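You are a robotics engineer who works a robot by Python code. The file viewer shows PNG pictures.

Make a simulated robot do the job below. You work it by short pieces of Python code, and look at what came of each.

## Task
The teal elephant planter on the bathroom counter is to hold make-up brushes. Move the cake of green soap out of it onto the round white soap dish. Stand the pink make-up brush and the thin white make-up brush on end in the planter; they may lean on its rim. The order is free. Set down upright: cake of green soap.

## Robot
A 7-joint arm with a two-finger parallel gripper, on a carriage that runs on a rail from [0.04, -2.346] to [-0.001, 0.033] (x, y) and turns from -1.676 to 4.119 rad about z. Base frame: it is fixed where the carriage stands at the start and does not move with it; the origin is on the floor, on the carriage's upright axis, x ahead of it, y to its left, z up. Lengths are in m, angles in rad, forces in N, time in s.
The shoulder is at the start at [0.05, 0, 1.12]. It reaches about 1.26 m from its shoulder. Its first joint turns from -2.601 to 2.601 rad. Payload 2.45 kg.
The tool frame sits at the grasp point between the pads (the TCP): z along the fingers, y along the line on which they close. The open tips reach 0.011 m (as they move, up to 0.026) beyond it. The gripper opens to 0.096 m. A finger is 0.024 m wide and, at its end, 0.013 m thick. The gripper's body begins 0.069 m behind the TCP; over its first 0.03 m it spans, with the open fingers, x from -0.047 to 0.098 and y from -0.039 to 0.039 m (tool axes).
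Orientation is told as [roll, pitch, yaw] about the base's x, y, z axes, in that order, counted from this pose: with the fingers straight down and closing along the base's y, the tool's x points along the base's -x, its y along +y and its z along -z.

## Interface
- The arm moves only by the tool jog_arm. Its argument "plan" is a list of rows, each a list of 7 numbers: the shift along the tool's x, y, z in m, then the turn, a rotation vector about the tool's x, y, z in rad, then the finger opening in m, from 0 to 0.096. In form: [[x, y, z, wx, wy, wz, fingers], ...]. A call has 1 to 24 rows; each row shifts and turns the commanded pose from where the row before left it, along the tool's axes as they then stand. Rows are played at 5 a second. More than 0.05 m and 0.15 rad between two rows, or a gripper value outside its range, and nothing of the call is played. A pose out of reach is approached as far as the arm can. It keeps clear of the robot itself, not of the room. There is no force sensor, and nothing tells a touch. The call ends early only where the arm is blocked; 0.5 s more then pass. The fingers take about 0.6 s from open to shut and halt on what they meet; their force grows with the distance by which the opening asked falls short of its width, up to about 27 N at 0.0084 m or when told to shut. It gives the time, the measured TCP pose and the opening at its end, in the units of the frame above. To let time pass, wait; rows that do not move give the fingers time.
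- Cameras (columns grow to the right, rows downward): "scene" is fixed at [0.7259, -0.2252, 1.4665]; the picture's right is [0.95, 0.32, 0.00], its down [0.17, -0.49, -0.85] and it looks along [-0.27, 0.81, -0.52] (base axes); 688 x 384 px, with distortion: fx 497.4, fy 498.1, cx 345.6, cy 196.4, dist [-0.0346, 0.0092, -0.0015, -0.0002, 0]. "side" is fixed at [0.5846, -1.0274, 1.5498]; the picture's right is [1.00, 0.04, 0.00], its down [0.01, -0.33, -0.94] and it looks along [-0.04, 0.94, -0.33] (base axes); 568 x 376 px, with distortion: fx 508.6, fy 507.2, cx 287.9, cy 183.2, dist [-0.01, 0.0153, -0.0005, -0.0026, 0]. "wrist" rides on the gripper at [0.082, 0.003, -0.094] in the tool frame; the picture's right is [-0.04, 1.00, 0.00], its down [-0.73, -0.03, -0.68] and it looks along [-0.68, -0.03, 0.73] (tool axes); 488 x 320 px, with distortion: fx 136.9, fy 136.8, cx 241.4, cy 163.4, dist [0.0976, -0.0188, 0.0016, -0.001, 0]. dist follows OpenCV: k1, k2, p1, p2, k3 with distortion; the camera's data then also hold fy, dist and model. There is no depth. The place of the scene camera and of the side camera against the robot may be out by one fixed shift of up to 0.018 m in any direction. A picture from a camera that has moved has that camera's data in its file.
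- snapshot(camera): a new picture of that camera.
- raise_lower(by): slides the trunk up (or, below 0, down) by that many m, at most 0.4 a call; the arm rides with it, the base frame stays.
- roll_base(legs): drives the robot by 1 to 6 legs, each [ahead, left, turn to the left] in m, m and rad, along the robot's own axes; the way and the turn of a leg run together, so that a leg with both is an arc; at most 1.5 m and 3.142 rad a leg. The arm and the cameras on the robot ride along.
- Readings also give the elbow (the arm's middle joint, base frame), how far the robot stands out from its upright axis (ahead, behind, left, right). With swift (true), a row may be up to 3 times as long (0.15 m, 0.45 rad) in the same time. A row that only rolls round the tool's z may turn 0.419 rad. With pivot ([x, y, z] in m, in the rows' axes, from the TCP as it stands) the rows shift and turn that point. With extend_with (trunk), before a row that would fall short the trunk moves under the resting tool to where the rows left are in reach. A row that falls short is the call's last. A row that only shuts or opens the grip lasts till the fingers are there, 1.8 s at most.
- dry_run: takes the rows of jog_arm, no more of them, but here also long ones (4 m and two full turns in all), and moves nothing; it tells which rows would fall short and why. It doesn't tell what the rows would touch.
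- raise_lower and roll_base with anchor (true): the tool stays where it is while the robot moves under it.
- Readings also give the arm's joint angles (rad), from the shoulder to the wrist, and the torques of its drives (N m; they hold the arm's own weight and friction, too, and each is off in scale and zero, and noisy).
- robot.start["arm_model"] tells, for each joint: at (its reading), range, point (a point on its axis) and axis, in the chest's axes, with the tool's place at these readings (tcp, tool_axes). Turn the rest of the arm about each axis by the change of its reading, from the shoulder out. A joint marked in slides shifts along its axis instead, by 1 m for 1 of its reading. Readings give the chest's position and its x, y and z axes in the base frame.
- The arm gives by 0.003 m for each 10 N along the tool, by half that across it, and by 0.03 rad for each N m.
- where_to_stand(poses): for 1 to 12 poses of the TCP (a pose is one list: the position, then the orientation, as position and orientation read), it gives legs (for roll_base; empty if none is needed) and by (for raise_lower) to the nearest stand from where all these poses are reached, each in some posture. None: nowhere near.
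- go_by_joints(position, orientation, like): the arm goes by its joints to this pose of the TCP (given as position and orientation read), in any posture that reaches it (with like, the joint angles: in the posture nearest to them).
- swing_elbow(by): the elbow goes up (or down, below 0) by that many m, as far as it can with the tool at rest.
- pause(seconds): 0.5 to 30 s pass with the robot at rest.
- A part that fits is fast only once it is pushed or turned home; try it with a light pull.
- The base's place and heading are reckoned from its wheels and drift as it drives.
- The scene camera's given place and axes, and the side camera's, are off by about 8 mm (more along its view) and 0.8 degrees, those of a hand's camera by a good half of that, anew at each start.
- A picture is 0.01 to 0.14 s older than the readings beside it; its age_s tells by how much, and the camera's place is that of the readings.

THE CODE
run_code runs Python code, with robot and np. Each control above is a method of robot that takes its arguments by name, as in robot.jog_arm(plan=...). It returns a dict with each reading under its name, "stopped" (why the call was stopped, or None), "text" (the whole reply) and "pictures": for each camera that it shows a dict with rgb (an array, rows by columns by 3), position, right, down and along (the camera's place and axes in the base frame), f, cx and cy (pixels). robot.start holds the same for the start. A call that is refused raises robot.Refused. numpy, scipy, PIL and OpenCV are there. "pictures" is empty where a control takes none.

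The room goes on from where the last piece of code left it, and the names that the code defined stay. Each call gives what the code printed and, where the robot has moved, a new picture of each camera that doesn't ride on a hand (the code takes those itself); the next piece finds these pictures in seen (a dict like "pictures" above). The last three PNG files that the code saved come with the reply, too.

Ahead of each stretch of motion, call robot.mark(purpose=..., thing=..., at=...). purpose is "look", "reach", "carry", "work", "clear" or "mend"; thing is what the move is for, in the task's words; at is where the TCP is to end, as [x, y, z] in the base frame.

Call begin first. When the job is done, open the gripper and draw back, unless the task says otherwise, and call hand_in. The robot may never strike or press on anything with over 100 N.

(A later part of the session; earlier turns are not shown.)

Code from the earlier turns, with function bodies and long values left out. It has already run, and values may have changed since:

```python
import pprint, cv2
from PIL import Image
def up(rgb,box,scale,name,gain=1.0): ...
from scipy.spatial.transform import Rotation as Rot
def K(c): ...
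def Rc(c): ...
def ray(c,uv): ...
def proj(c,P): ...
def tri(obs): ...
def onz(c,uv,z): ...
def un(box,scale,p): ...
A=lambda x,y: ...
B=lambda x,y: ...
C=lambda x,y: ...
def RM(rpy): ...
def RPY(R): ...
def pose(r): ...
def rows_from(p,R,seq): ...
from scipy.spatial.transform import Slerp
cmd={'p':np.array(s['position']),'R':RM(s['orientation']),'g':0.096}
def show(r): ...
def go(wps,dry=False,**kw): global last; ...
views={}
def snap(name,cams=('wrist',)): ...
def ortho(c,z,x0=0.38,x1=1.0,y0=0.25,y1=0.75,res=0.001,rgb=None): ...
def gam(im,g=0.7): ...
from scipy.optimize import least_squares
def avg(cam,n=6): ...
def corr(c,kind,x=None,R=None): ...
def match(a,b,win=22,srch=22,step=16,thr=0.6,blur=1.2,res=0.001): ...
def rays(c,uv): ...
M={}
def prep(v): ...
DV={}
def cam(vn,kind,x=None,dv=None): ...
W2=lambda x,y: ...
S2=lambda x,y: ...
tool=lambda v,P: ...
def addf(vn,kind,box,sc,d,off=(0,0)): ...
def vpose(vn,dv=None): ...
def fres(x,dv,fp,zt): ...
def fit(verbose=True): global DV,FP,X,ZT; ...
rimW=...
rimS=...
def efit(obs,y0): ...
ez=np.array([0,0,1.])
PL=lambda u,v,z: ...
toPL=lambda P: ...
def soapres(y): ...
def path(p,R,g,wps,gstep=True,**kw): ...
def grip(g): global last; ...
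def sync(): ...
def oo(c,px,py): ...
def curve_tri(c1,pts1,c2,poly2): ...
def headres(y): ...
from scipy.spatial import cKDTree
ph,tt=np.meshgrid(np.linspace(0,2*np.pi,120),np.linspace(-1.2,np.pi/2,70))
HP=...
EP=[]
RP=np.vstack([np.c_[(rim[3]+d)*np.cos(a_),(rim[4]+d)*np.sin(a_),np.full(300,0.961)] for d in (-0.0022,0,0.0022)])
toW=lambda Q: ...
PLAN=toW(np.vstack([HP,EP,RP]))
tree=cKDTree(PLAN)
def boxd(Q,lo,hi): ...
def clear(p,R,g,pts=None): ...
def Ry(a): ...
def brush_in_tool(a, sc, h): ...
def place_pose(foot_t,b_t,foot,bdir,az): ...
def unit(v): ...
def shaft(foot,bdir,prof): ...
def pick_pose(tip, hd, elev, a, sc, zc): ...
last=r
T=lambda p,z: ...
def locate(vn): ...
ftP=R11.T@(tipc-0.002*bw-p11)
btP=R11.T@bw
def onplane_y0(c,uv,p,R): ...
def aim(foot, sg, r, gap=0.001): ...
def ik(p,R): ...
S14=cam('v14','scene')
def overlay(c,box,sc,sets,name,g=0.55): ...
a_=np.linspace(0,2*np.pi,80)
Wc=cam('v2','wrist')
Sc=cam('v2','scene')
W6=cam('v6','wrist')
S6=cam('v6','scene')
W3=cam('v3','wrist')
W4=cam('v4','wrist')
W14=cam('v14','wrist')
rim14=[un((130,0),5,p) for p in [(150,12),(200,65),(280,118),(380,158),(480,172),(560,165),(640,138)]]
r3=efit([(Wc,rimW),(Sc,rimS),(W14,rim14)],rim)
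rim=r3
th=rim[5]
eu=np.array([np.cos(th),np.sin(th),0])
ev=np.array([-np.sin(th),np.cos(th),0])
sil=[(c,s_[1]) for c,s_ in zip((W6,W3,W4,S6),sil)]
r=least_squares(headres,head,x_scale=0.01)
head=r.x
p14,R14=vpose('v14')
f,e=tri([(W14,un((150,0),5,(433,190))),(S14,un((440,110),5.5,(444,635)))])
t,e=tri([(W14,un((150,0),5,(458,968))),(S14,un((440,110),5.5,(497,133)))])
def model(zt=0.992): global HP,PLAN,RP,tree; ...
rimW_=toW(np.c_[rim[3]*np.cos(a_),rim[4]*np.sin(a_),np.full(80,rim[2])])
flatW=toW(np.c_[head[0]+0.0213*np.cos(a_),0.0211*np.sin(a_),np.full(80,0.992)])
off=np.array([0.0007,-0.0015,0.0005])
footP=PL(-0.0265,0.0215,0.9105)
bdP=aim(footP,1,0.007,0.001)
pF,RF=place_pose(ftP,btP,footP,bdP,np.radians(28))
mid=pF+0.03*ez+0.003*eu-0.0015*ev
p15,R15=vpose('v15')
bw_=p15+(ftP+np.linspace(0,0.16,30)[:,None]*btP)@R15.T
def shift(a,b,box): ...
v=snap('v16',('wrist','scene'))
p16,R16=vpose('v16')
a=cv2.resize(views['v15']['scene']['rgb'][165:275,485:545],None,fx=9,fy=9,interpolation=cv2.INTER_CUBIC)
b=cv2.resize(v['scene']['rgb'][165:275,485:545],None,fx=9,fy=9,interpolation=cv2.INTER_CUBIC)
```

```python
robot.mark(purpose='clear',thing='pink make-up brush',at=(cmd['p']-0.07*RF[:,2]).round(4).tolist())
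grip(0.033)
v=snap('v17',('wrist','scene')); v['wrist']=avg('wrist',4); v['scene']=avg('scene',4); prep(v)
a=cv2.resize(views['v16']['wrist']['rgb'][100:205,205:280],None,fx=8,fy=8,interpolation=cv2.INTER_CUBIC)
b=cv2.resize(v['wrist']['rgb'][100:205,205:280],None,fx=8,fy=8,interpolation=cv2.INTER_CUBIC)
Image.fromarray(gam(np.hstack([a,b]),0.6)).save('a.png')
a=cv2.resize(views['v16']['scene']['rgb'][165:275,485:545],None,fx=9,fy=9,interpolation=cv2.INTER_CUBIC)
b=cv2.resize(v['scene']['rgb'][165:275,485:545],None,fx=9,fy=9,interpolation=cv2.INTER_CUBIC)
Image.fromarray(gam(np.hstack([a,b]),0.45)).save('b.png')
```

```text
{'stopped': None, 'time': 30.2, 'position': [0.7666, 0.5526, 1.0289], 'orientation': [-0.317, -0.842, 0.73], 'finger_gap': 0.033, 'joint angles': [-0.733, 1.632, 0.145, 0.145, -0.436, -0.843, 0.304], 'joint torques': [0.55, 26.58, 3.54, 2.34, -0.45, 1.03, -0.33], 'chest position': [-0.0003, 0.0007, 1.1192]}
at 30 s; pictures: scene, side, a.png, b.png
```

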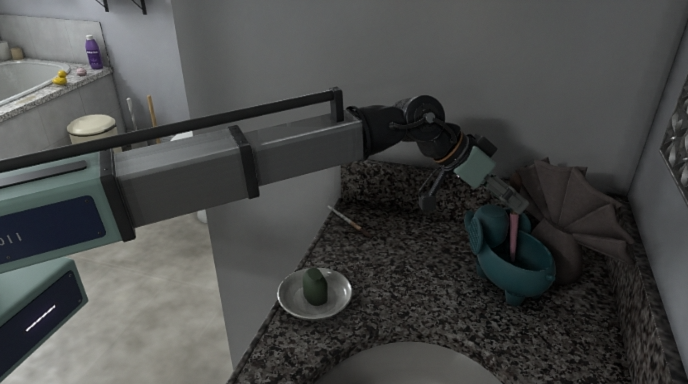

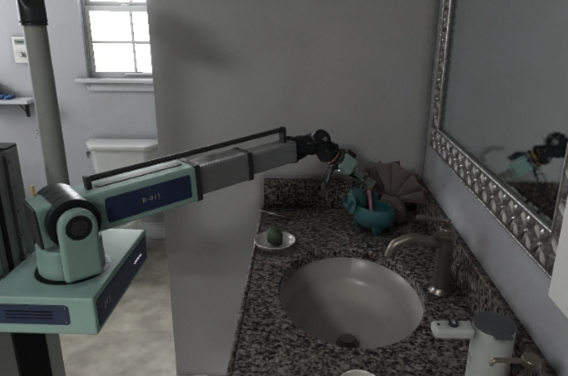

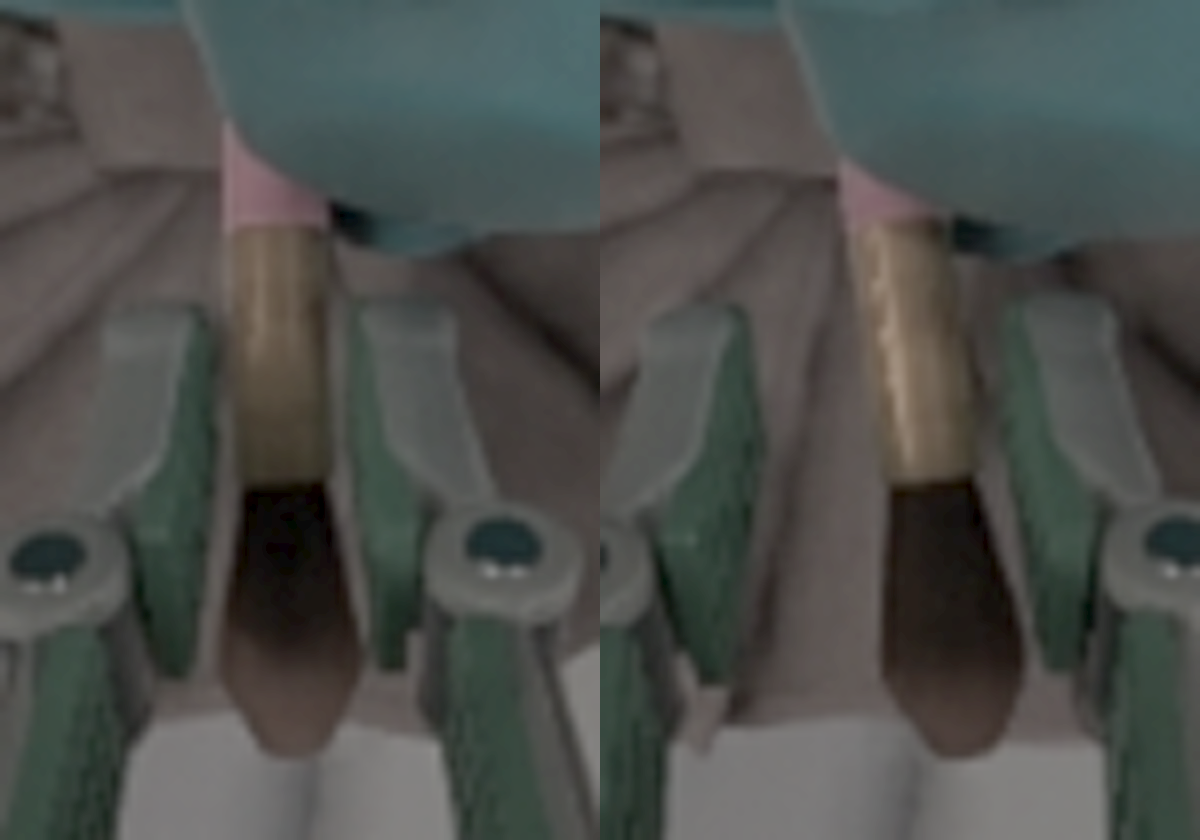

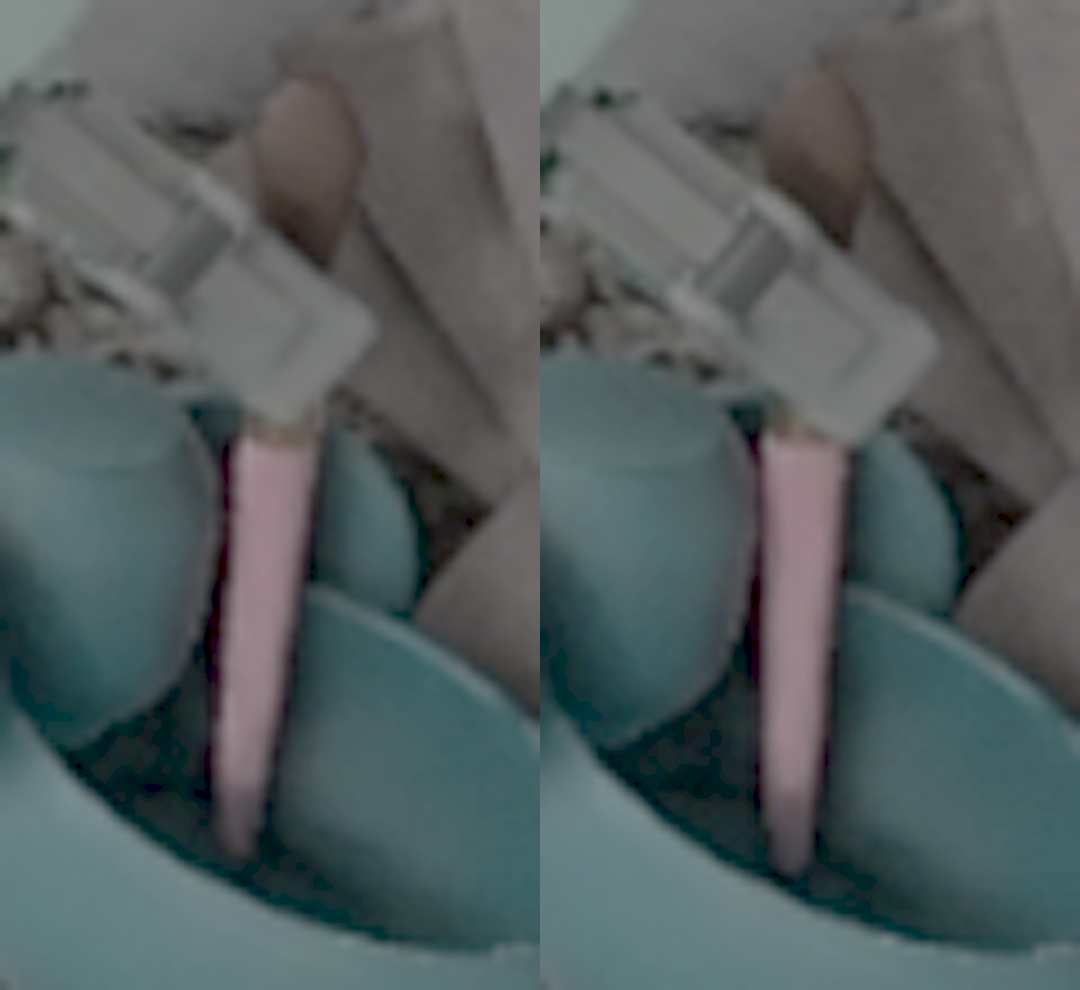

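```python
v=snap('v18',('wrist','scene','side')); v['wrist']=avg('wrist',6); v['scene']=avg('scene',8); v['side']=avg('side',8); prep(v)
a=cv2.resize(views['v17']['wrist']['rgb'][100:205,205:280],None,fx=8,fy=8,interpolation=cv2.INTER_CUBIC)
b=cv2.resize(v['wrist']['rgb'][100:205,205:280],None,fx=8,fy=8,interpolation=cv2.INTER_CUBIC)
Image.fromarray(gam(np.hstack([a,b]),0.6)).save('a.png')
a=cv2.resize(views['v16']['scene']['rgb'][230:275,490:535],None,fx=14,fy=14,interpolation=cv2.INTER_CUBIC)
b=cv2.resize(v['scene']['rgb'][230:275,490:535],None,fx=14,fy=14,interpolation=cv2.INTER_CUBIC)
Image.fromarray(gam(np.hstack([a,b]),0.35)).save('b.png')
def axis_from(obs):
    # obs: list of (camera,[two pixels on the axis]) -> line
    Ns=[];ds=[]
    for c,(a,b) in obs:
        o,d1=ray(c,a); _,d2=ray(c,b); n=unit(np.cross(d1,d2)); Ns.append(n); ds.append(n@o)
    Ns=np.array(Ns); b=np.linalg.svd(Ns)[2][-1]; b*=np.sign(b[2])
    P=np.linalg.lstsq(np.vstack([Ns,[0,0,1]]),np.r_[ds,0.962],rcond=None)[0]; return P,b
def along(P,b,c,uv):
    o,d=ray(c,uv); t=np.linalg.lstsq(np.c_[b,-d],o-P,rcond=None)[0]; return P+t[0]*b
for vn,wp,sp in (('v16',[(276,225),(293,750)],[(236,858),(315,78)]),('v17',[(298,222),(363,752)],[(250,872),(278,72)])):
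    cw,cs=cam(vn,'wrist'),cam(vn,'scene'); wp=[un((205,100),8,p) for p in wp]; sp=[un((485,165),9,p) for p in sp]
    P,b=axis_from([(cw,wp),(cs,sp)]); print(vn,'at rim',toPL(P),'foot',toPL(along(P,b,cs,sp[0])),'top',toPL(along(P,b,cs,sp[1])),'f0',toPL(along(P,b,cw,wp[0])),'lean',np.degrees(np.arccos(b[2])).round(1),np.degrees(np.arctan2(b@ev,b@eu)).round(0))
p17,R17=vpose('v17'); print([ (g,clear(p17,R17,g)[0]) for g in (0.033,0.045,0.06)])
```

```text
v16 at rim [-0.0366  0.0259  0.962 ] foot [-0.0255  0.0226  0.907 ] top [-0.0576  0.032   1.0654] f0 [-0.0432  0.0278  0.9942] lean 11.9 164.0
v17 at rim [-0.0365  0.0251  0.962 ] foot [-0.0201  0.0213  0.9078] top [-0.0668  0.0319  1.062 ] f0 [-0.0459  0.0272  0.993 ] lean 17.2 167.0
[(0.033, np.float64(0.0093)), (0.045, np.float64(0.0093)), (0.06, np.float64(0.0095))]
at 30 s; pictures: a.png, b.png
```

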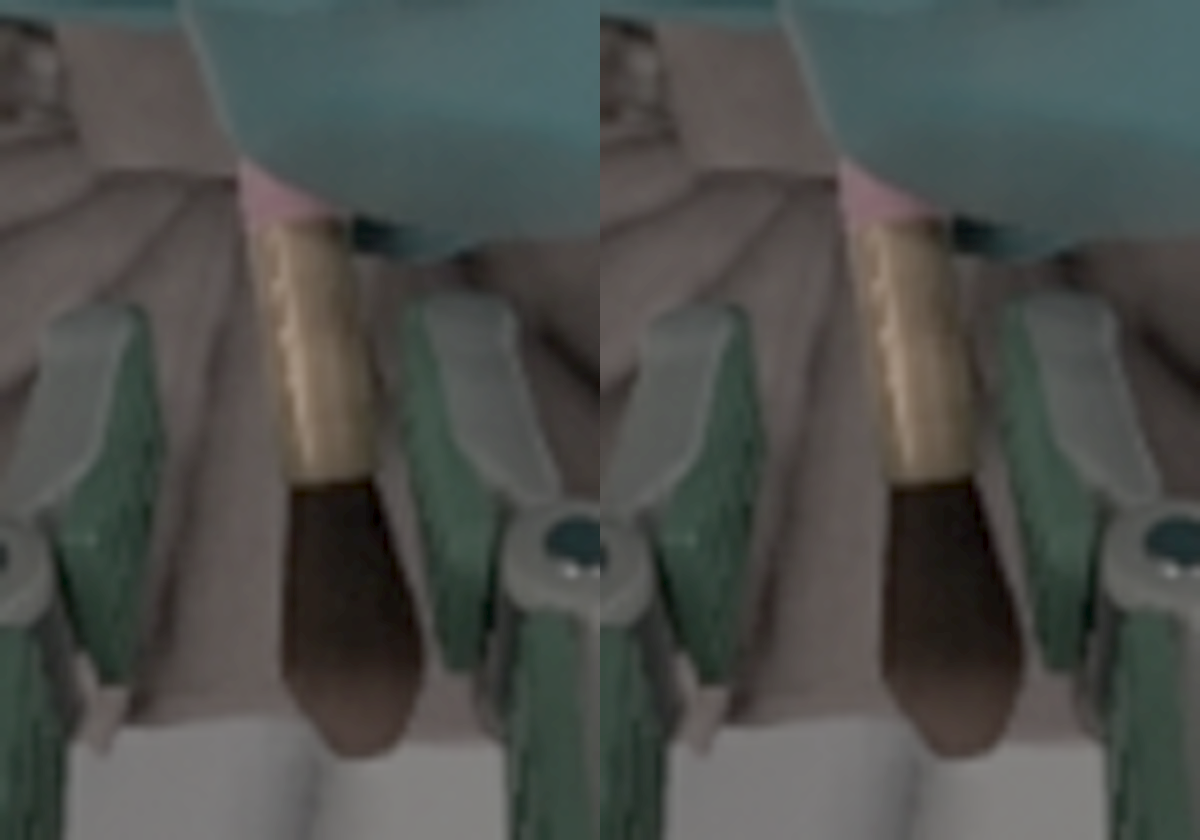

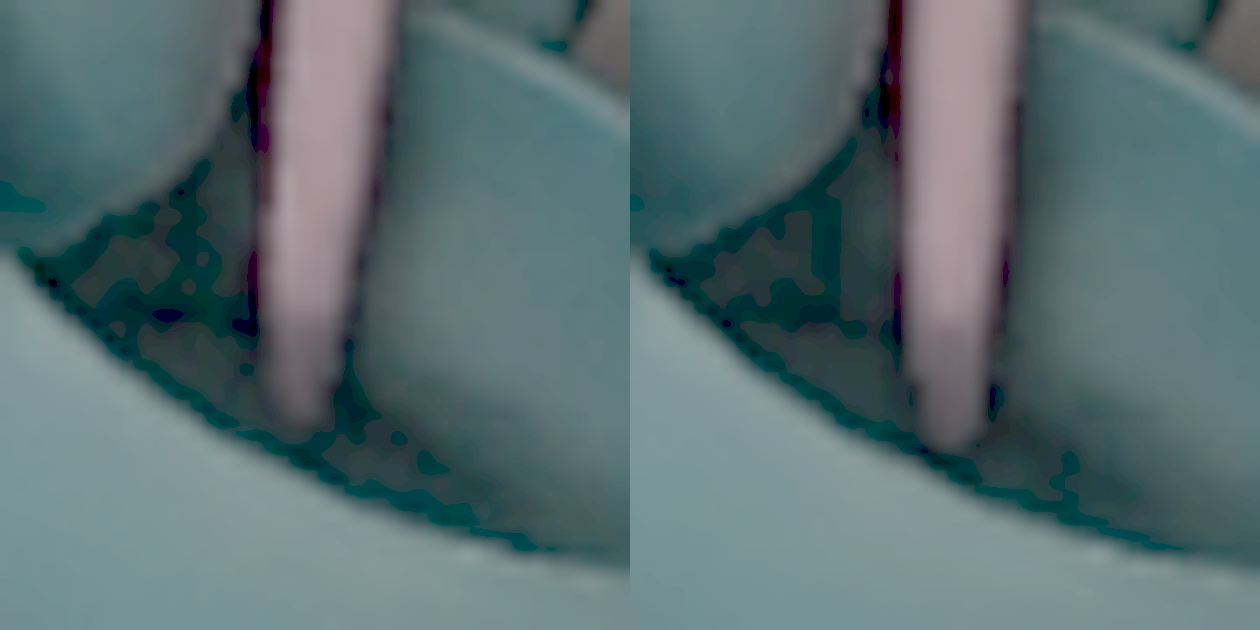

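```python
robot.mark(purpose='mend',thing='pink make-up brush',at=(cmd['p']+0.009*eu).round(4).tolist())
grip(0.004)
v=snap('v19',('wrist','scene')); v['wrist']=avg('wrist',4); v['scene']=avg('scene',6); prep(v)
def pair(va,vb):
    a=cv2.resize(views[va]['wrist']['rgb'][100:205,205:280],None,fx=8,fy=8,interpolation=cv2.INTER_CUBIC)
    b=cv2.resize(views[vb]['wrist']['rgb'][100:205,205:280],None,fx=8,fy=8,interpolation=cv2.INTER_CUBIC)
    Image.fromarray(gam(np.hstack([a,b]),0.6)).save('a.png')
    a=cv2.resize(views[va]['scene']['rgb'][165:275,485:545],None,fx=9,fy=9,interpolation=cv2.INTER_CUBIC)
    b=cv2.resize(views[vb]['scene']['rgb'][165:275,485:545],None,fx=9,fy=9,interpolation=cv2.INTER_CUBIC)
    Image.fromarray(gam(np.hstack([a,b]),0.45)).save('b.png')
pair('v16','v19')
```

```text
{'stopped': None, 'time': 31.0, 'position': [0.766, 0.5531, 1.0287], 'orientation': [-0.32, -0.839, 0.734], 'finger_gap': 0.0193, 'joint angles': [-0.735, 1.632, 0.145, 0.145, -0.438, -0.843, 0.304], 'joint torques': [-0.78, 25.5, 3.75, 2.15, -0.32, 0.97, -0.3], 'chest position': [-0.0003, 0.0006, 1.1192]}
at 31 s; pictures: scene, side, a.png, b.png
```

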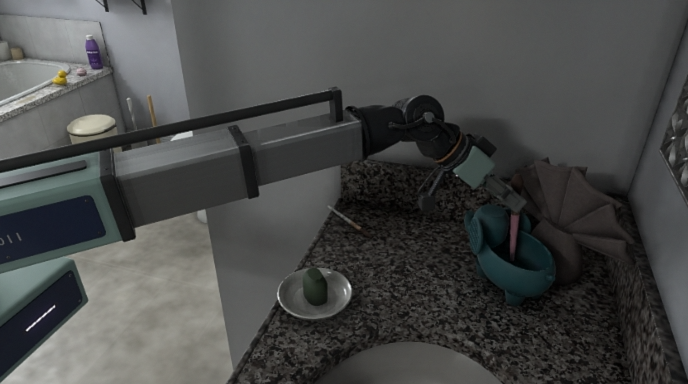

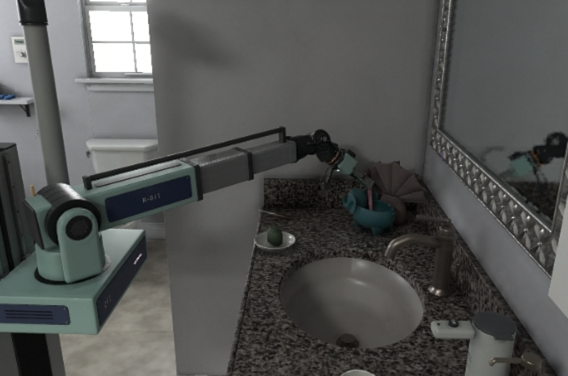

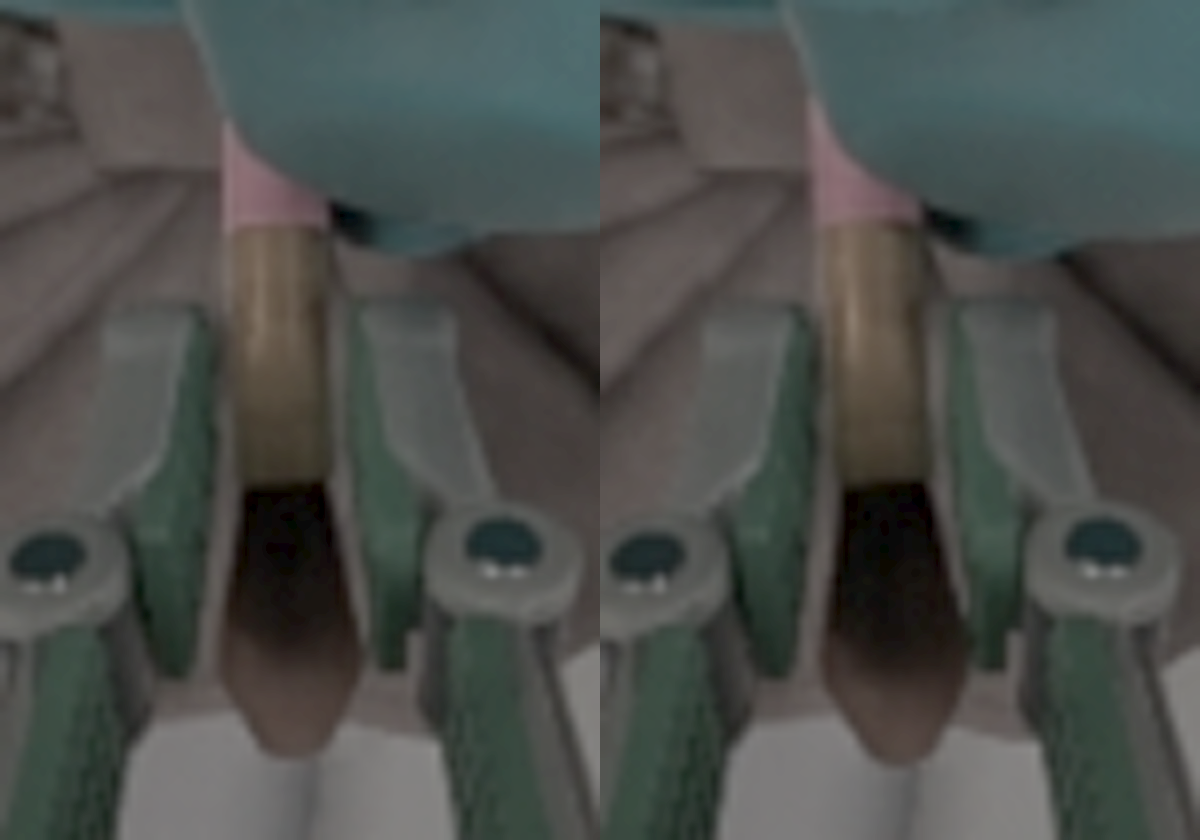

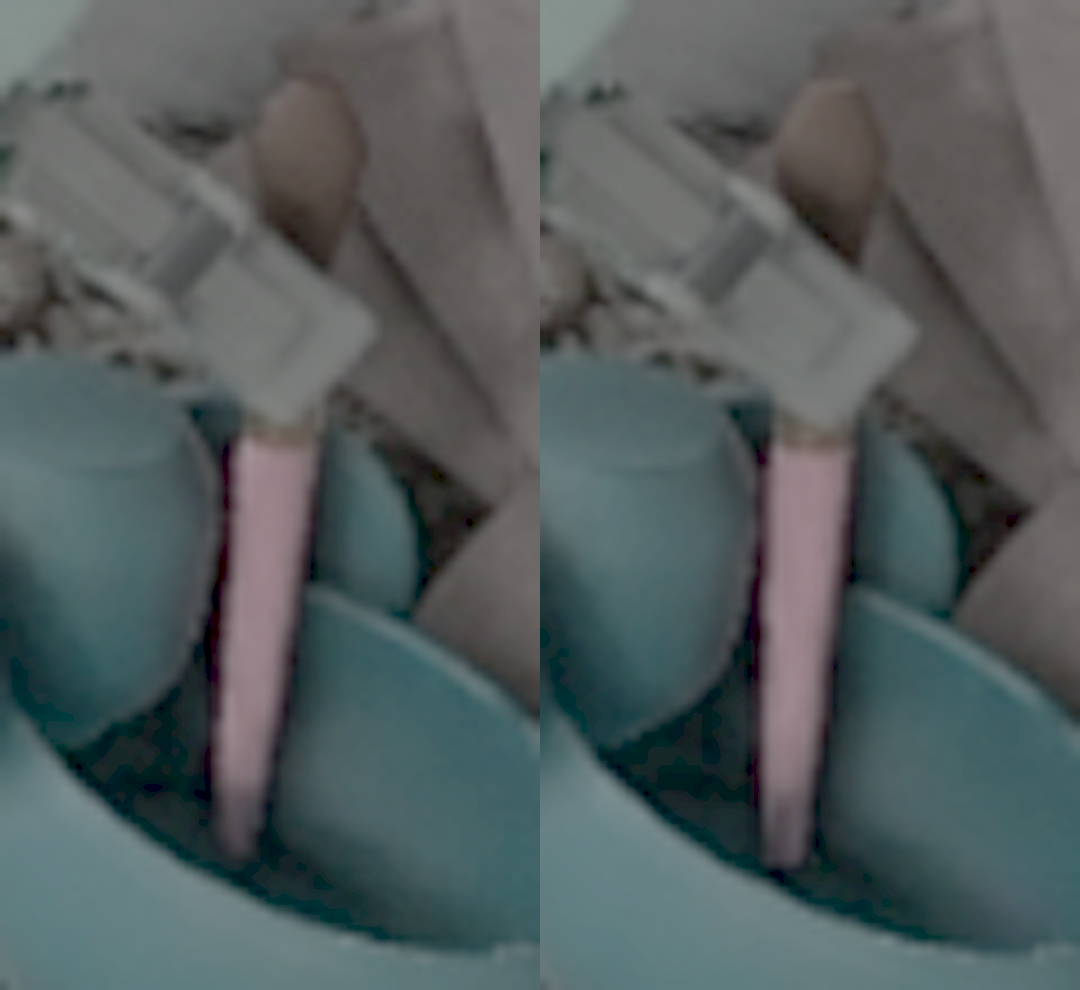

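```python
def measure(vn,wp,sp,wbox=((205,100),8),sbox=((485,165),9)):
    cw,cs=cam(vn,'wrist'),cam(vn,'scene'); wp=[un(*wbox,p) for p in wp]; sp=[un(*sbox,p) for p in sp]
    P,b=axis_from([(cw,wp),(cs,sp)]); f=along(P,b,cs,sp[0]); p,R=vpose(vn)
    print(vn,'at rim',toPL(P),'foot',toPL(f),'top',toPL(along(P,b,cs,sp[1])),'lean',np.degrees(np.arccos(b[2])).round(1),np.degrees(np.arctan2(b@ev,b@eu)).round(0),'| tool',(R.T@(f-p)).round(4),(R.T@b).round(3))
    return f,b,R.T@(f-p),R.T@b
m16=measure('v16',[(276,225),(293,750)],[(236,858),(315,78)])
m19=measure('v19',[(270,223),(298,758)],[(245,864),(294,82)])
ft2=ftP+(m19[2]-m16[2])*[1,0,1]; bt2=unit(btP+(m19[3]-m16[3])*[1,0,1]); print(ft2,bt2)
footN=PL(-0.0325,0.0218,0.9085); bdN=unit(PL(-0.0368,0.0243,0.962)-footN)
pN,RN=place_pose(ft2,bt2,footN,bdN,np.radians(28)); print(pN,cmd['p'],np.degrees(np.arccos(bdN[2])),clear(pN,RN,0.04))
```

```text
v16 at rim [-0.0366  0.0259  0.962 ] foot [-0.0255  0.0226  0.907 ] top [-0.0576  0.032   1.0654] lean 11.9 164.0 | tool [ 0.0836 -0.0001  0.0965] [-0.766 -0.    -0.643]
v19 at rim [-0.0355  0.0246  0.962 ] foot [-0.0227  0.0223  0.9075] top [-0.0595  0.0289  1.0643] lean 13.4 170.0 | tool [ 0.0827 -0.0026  0.0954] [-0.75   0.02  -0.662]
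[8.31628565e-02 7.47966833e-05 9.30989481e-02] [-0.76012705  0.00087932 -0.64977388]
[0.77184719 0.54710565 1.03210597] [0.76487314 0.55523111 1.02881412] 5.31155983395956 (np.float64(0.0127), np.float64(0.0636))
at 31 s; pictures: none, as the robot has not moved
```

```python
off=np.array([0.0008,-0.0018,0.0003])
footN=PL(-0.0322,0.0218,0.9071); bdN=unit(PL(-0.0368,0.0243,0.962)-footN)
pN,RN=place_pose(ft2,bt2,footN,bdN,np.radians(28))
robot.mark(purpose='mend',thing='pink make-up brush',at=pN.round(4).tolist())
sl=Slerp([0,1],Rot.from_matrix([cmd['R'],RN])); p0=cmd['p'].copy(); p1=pN-off
seq=[(p0+(p1-p0)*t+dz*ez+du*eu,sl(t).as_matrix(),0.004) for t,dz,du in ((0.15,0.002,0.0007),(0.5,0.003,0.001),(0.85,0.003,0.0005),(1,0.0015,0),(1,0,0))]
def play(seq):
    global last
    r=robot.jog_arm(plan=rows_from(cmd['p'],cmd['R'],seq)); last=r; show(r); cmd.update(p=seq[-1][0],R=seq[-1][1],g=seq[-1][2]); print('err',(np.array(r['position'])-cmd['p']).round(4)); return r
play(seq)
v=snap('v20',('wrist','scene')); v['wrist']=avg('wrist',4); v['scene']=avg('scene',6); prep(v)
pair('v19','v20')
```

```text
{'stopped': None, 'time': 32.3, 'position': [0.7709, 0.5486, 1.0315], 'orientation': [-0.139, -0.837, 0.595], 'finger_gap': 0.0193, 'joint angles': [-0.702, 1.644, 0.145, 0.145, -0.295, -0.843, 0.272], 'joint torques': [-0.98, 23.34, 5.02, 1.89, -0.13, 0.68, -0.11], 'chest position': [-0.0005, 0.0005, 1.1193]}
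err [ 0.     -0.0003  0.0012]
at 32 s; pictures: scene, side, a.png, b.png
```

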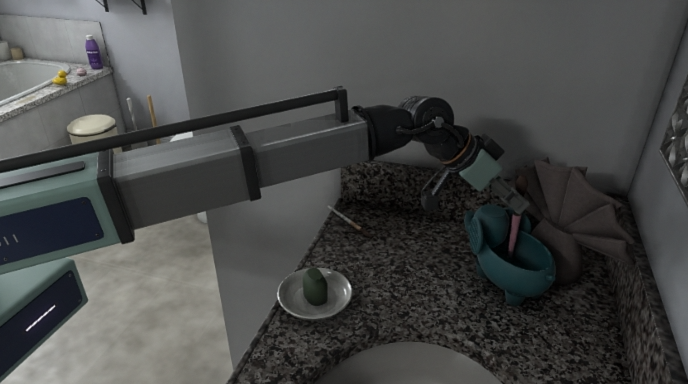

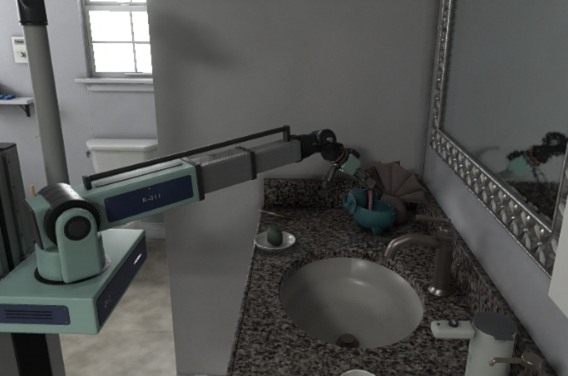

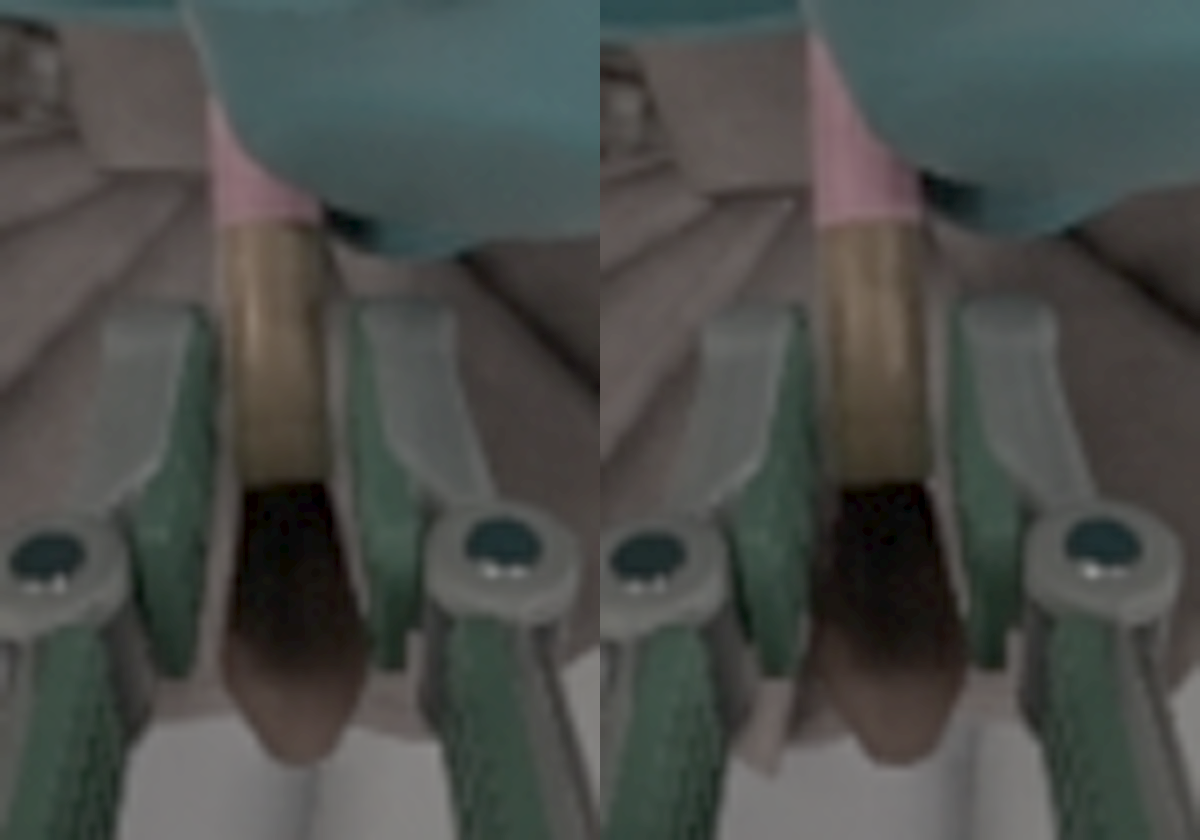

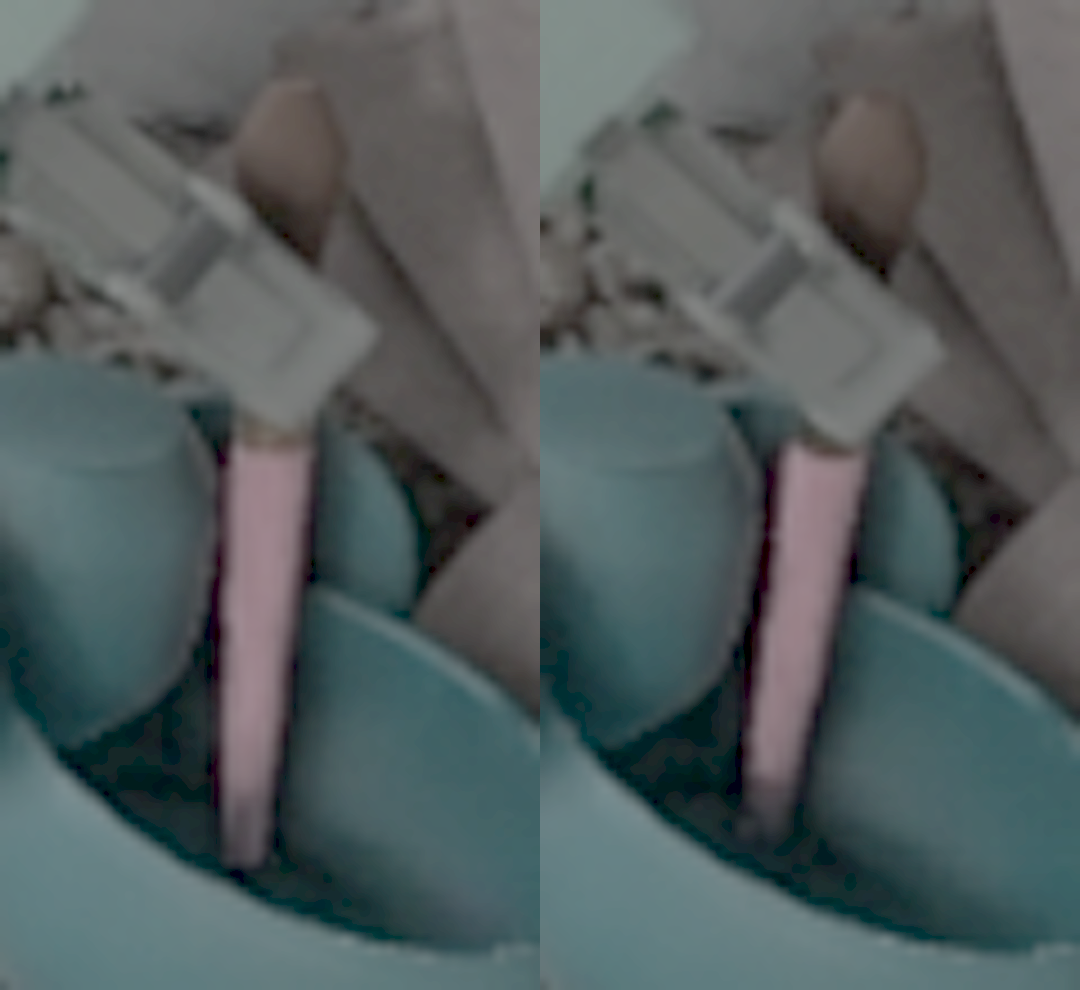

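```python
m20=measure('v20',[(269,221),(298,758)],[(226,842),(336,93)])
print('planter shift',shift(views['v6']['scene'],views['v20']['scene'],(520,268,562,308)),shift(views['v6']['scene'],views['v20']['scene'],(458,235,490,275)))
up(views['v20']['scene']['rgb'],(490,230,535,275),16,'a.png',0.35)
```

```text
v20 at rim [-0.0366  0.0257  0.962 ] foot [-0.0303  0.0242  0.9069] top [-0.0486  0.0286  1.0675] lean 6.7 166.0 | tool [ 0.0826 -0.0029  0.0957] [-0.745  0.022 -0.667]
planter shift [ 0.21 -0.23] [0.13 0.39]
at 32 s; pictures: a.png
```

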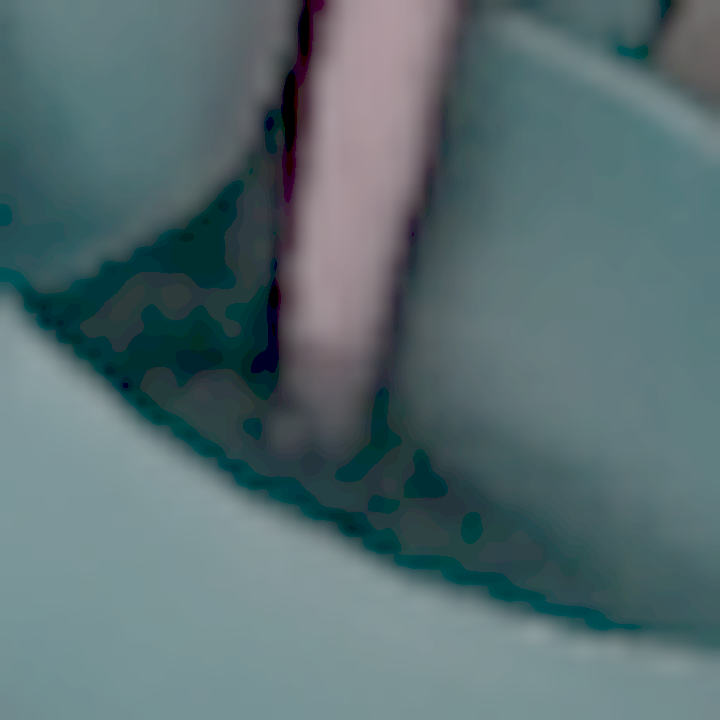

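```python
robot.mark(purpose='clear',thing='pink make-up brush',at=(cmd['p']-0.07*RN[:,2]).round(4).tolist())
r=robot.jog_arm(plan=[[0,0,0,0,0,0,0.023],[0,0,0,0,0,0,0.036]]); last=r; cmd['g']=0.036; show(r)
v=snap('v21',('wrist','scene')); v['wrist']=avg('wrist',4); v['scene']=avg('scene',6); prep(v)
pair('v20','v21')
```

```text
{'stopped': None, 'time': 33.5, 'position': [0.771, 0.5474, 1.0309], 'orientation': [-0.14, -0.841, 0.596], 'finger_gap': 0.0359, 'joint angles': [-0.702, 1.642, 0.145, 0.145, -0.298, -0.838, 0.274], 'joint torques': [-0.43, 26.47, 4.57, 2.78, -0.11, 1.11, -0.42], 'chest position': [-0.0003, 0.0007, 1.1192]}
at 34 s; pictures: scene, side, a.png, b.png
```

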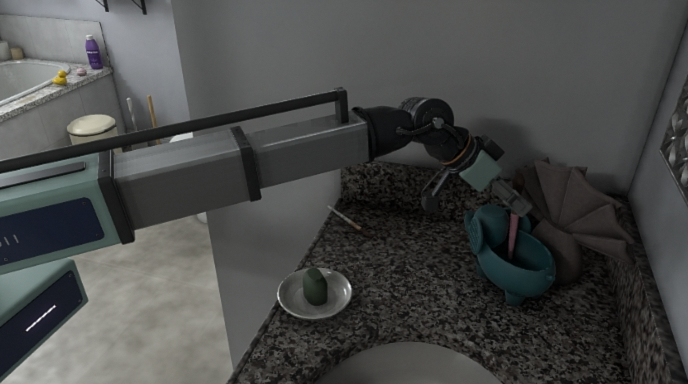

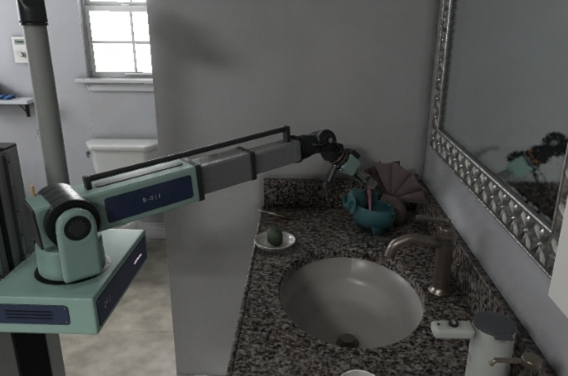

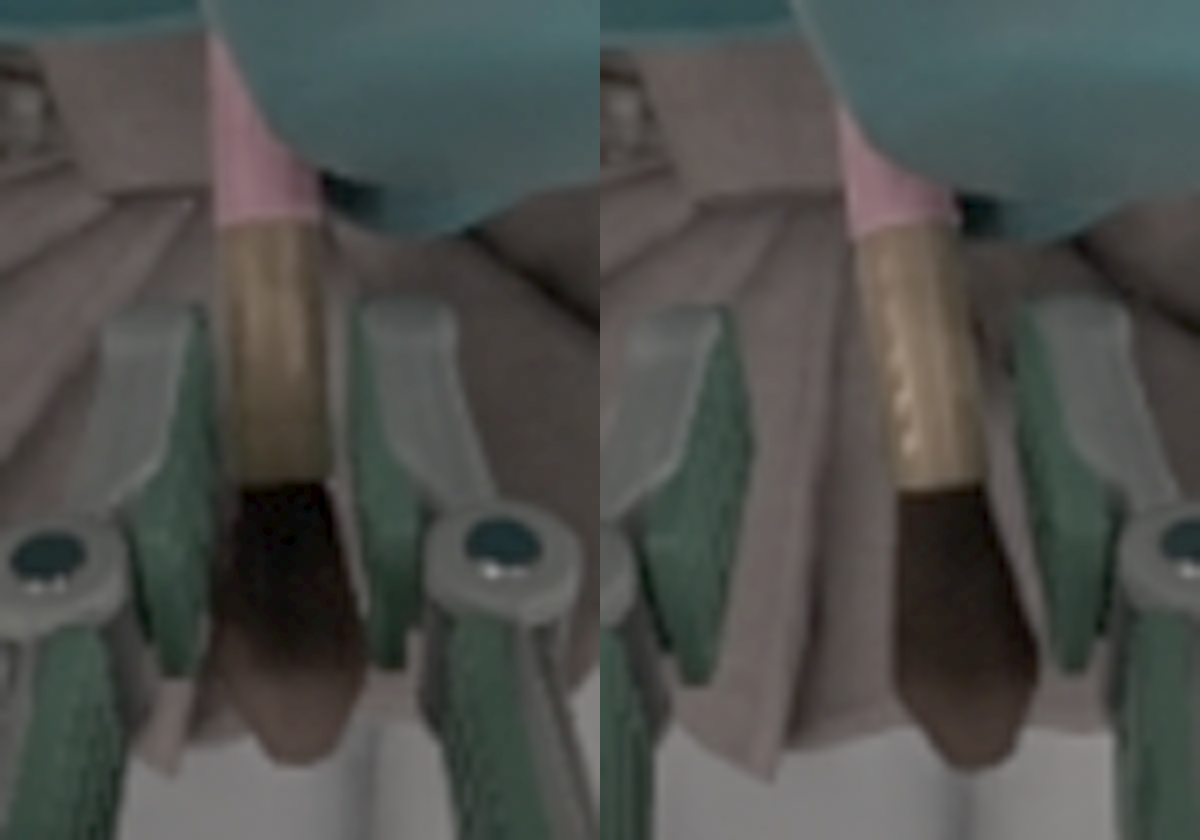

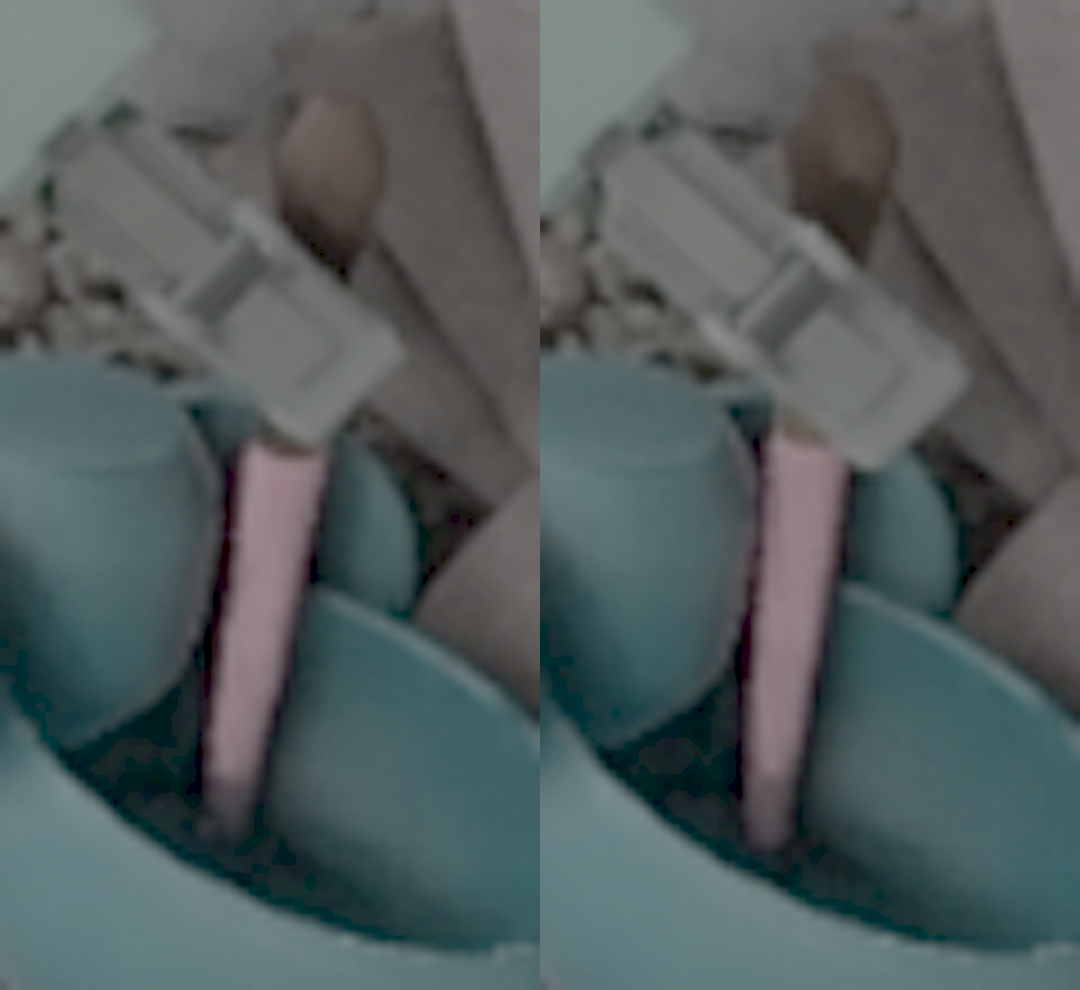

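```python
v=snap('v22',('wrist','scene')); v['wrist']=avg('wrist',8); v['scene']=avg('scene',8); prep(v)
m21=measure('v21',[(305,221),(376,765)],[(228,850),(311,75)])
m17=measure('v17',[(298,222),(363,752)],[(250,872),(278,72)])
for nm,m in (('16',m16),('17',m17),('20',m20),('21',m21)): print(nm,'tool y at s=.124',(m[2]+0.124*m[3]).round(4))
ims=[cv2.resize(views[k]['wrist']['rgb'][125:185,225:275],None,fx=9,fy=9,interpolation=cv2.INTER_CUBIC) for k in ('v20','v17','v22')]
Image.fromarray(gam(np.hstack(ims),0.5)).save('a.png')
ims=[cv2.resize(views[k]['scene']['rgb'][235:270,498:526],None,fx=13,fy=13,interpolation=cv2.INTER_CUBIC) for k in ('v20','v21','v22','v16')]
Image.fromarray(gam(np.hstack(ims),0.4)).save('b.png')
```

```text
v21 at rim [-0.0384  0.0256  0.962 ] foot [-0.028   0.0227  0.9071] top [-0.058   0.0313  1.066 ] lean 11.1 164.0 | tool [ 0.0829 -0.0048  0.0941] [-0.748  0.099 -0.657]
v17 at rim [-0.0365  0.0251  0.962 ] foot [-0.0201  0.0213  0.9078] top [-0.0668  0.0319  1.062 ] lean 17.2 167.0 | tool [ 0.0842 -0.0052  0.0948] [-0.753  0.091 -0.652]
16 tool y at s=.124 [-0.0113 -0.0001  0.0168]
17 tool y at s=.124 [-0.0092  0.0061  0.0139]
20 tool y at s=.124 [-0.0098 -0.0001  0.013 ]
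21 tool y at s=.124 [-0.0098  0.0074  0.0127]
at 34 s; pictures: a.png, b.png
```

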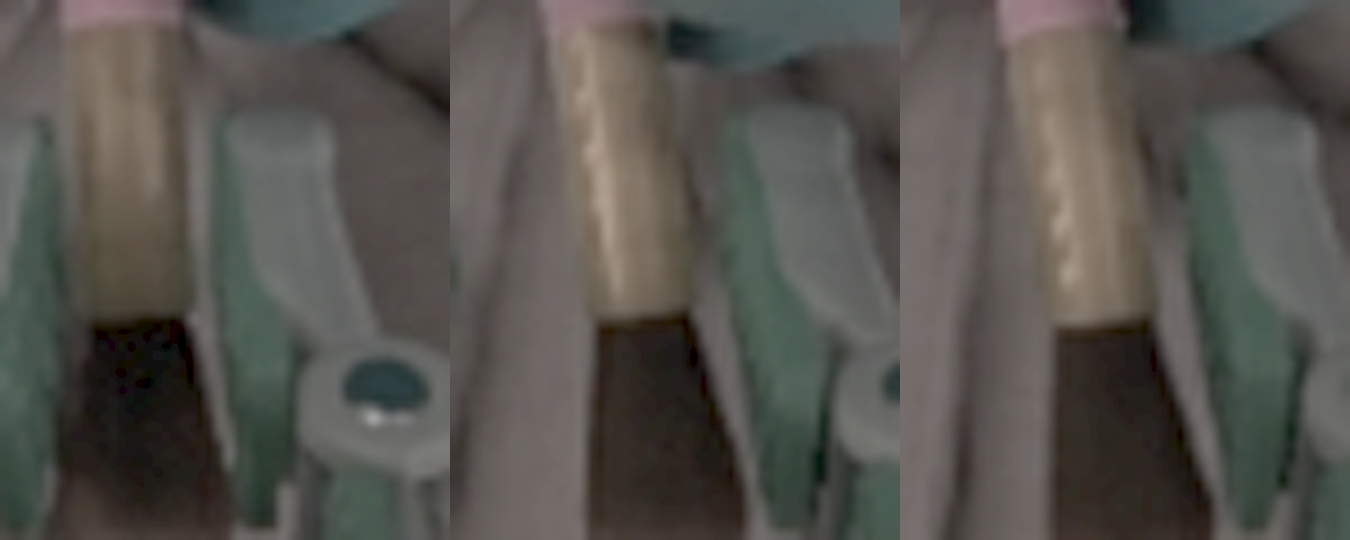

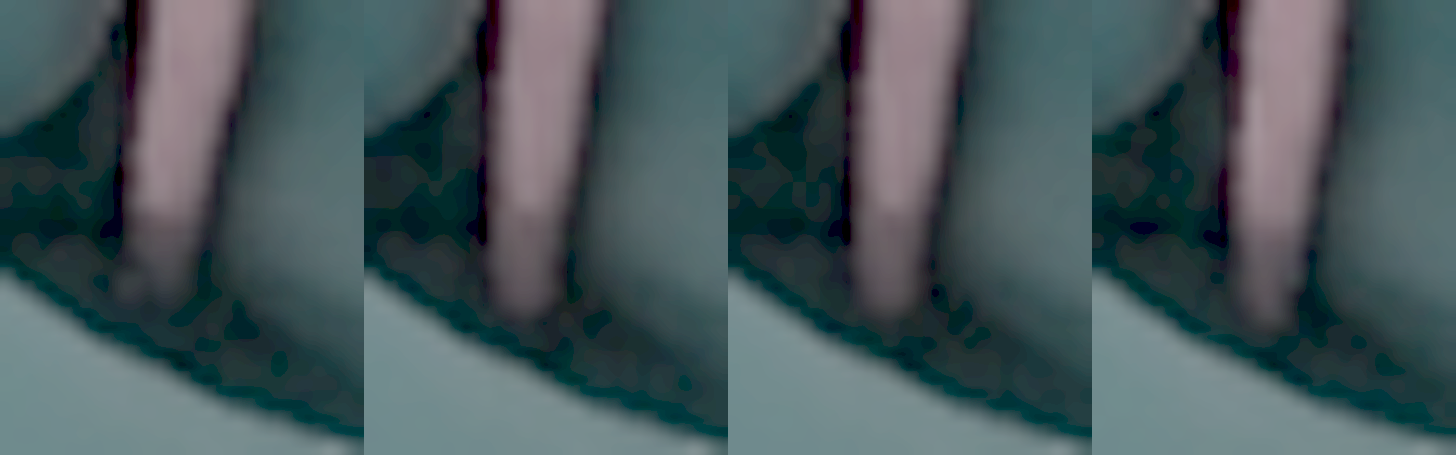

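```python
print(clear(cmd['p']+0.005*RN[:,1],RN,0.036))
p0=cmd['p'].copy()
play([(p0+t*RN[:,1],RN,0.036) for t in (0.0008,0.0016,0.0026,0.0038,0.005)])
v=snap('v23',('wrist','scene')); v['wrist']=avg('wrist',6); v['scene']=avg('scene',6); prep(v)
pair('v22','v23')
```

```text
(np.float64(0.0113), np.float64(0.0619))
{'stopped': None, 'time': 34.9, 'position': [0.7678, 0.5517, 1.0303], 'orientation': [-0.14, -0.841, 0.596], 'finger_gap': 0.0359, 'joint angles': [-0.707, 1.641, 0.147, 0.147, -0.304, -0.838, 0.283], 'joint torques': [-0.19, 26.55, 4.29, 2.76, -0.26, 1.1, -0.27], 'chest position': [-0.0003, 0.0007, 1.1192]}
err [-0.0007 -0.0016  0.0004]
at 35 s; pictures: scene, side, a.png, b.png
```

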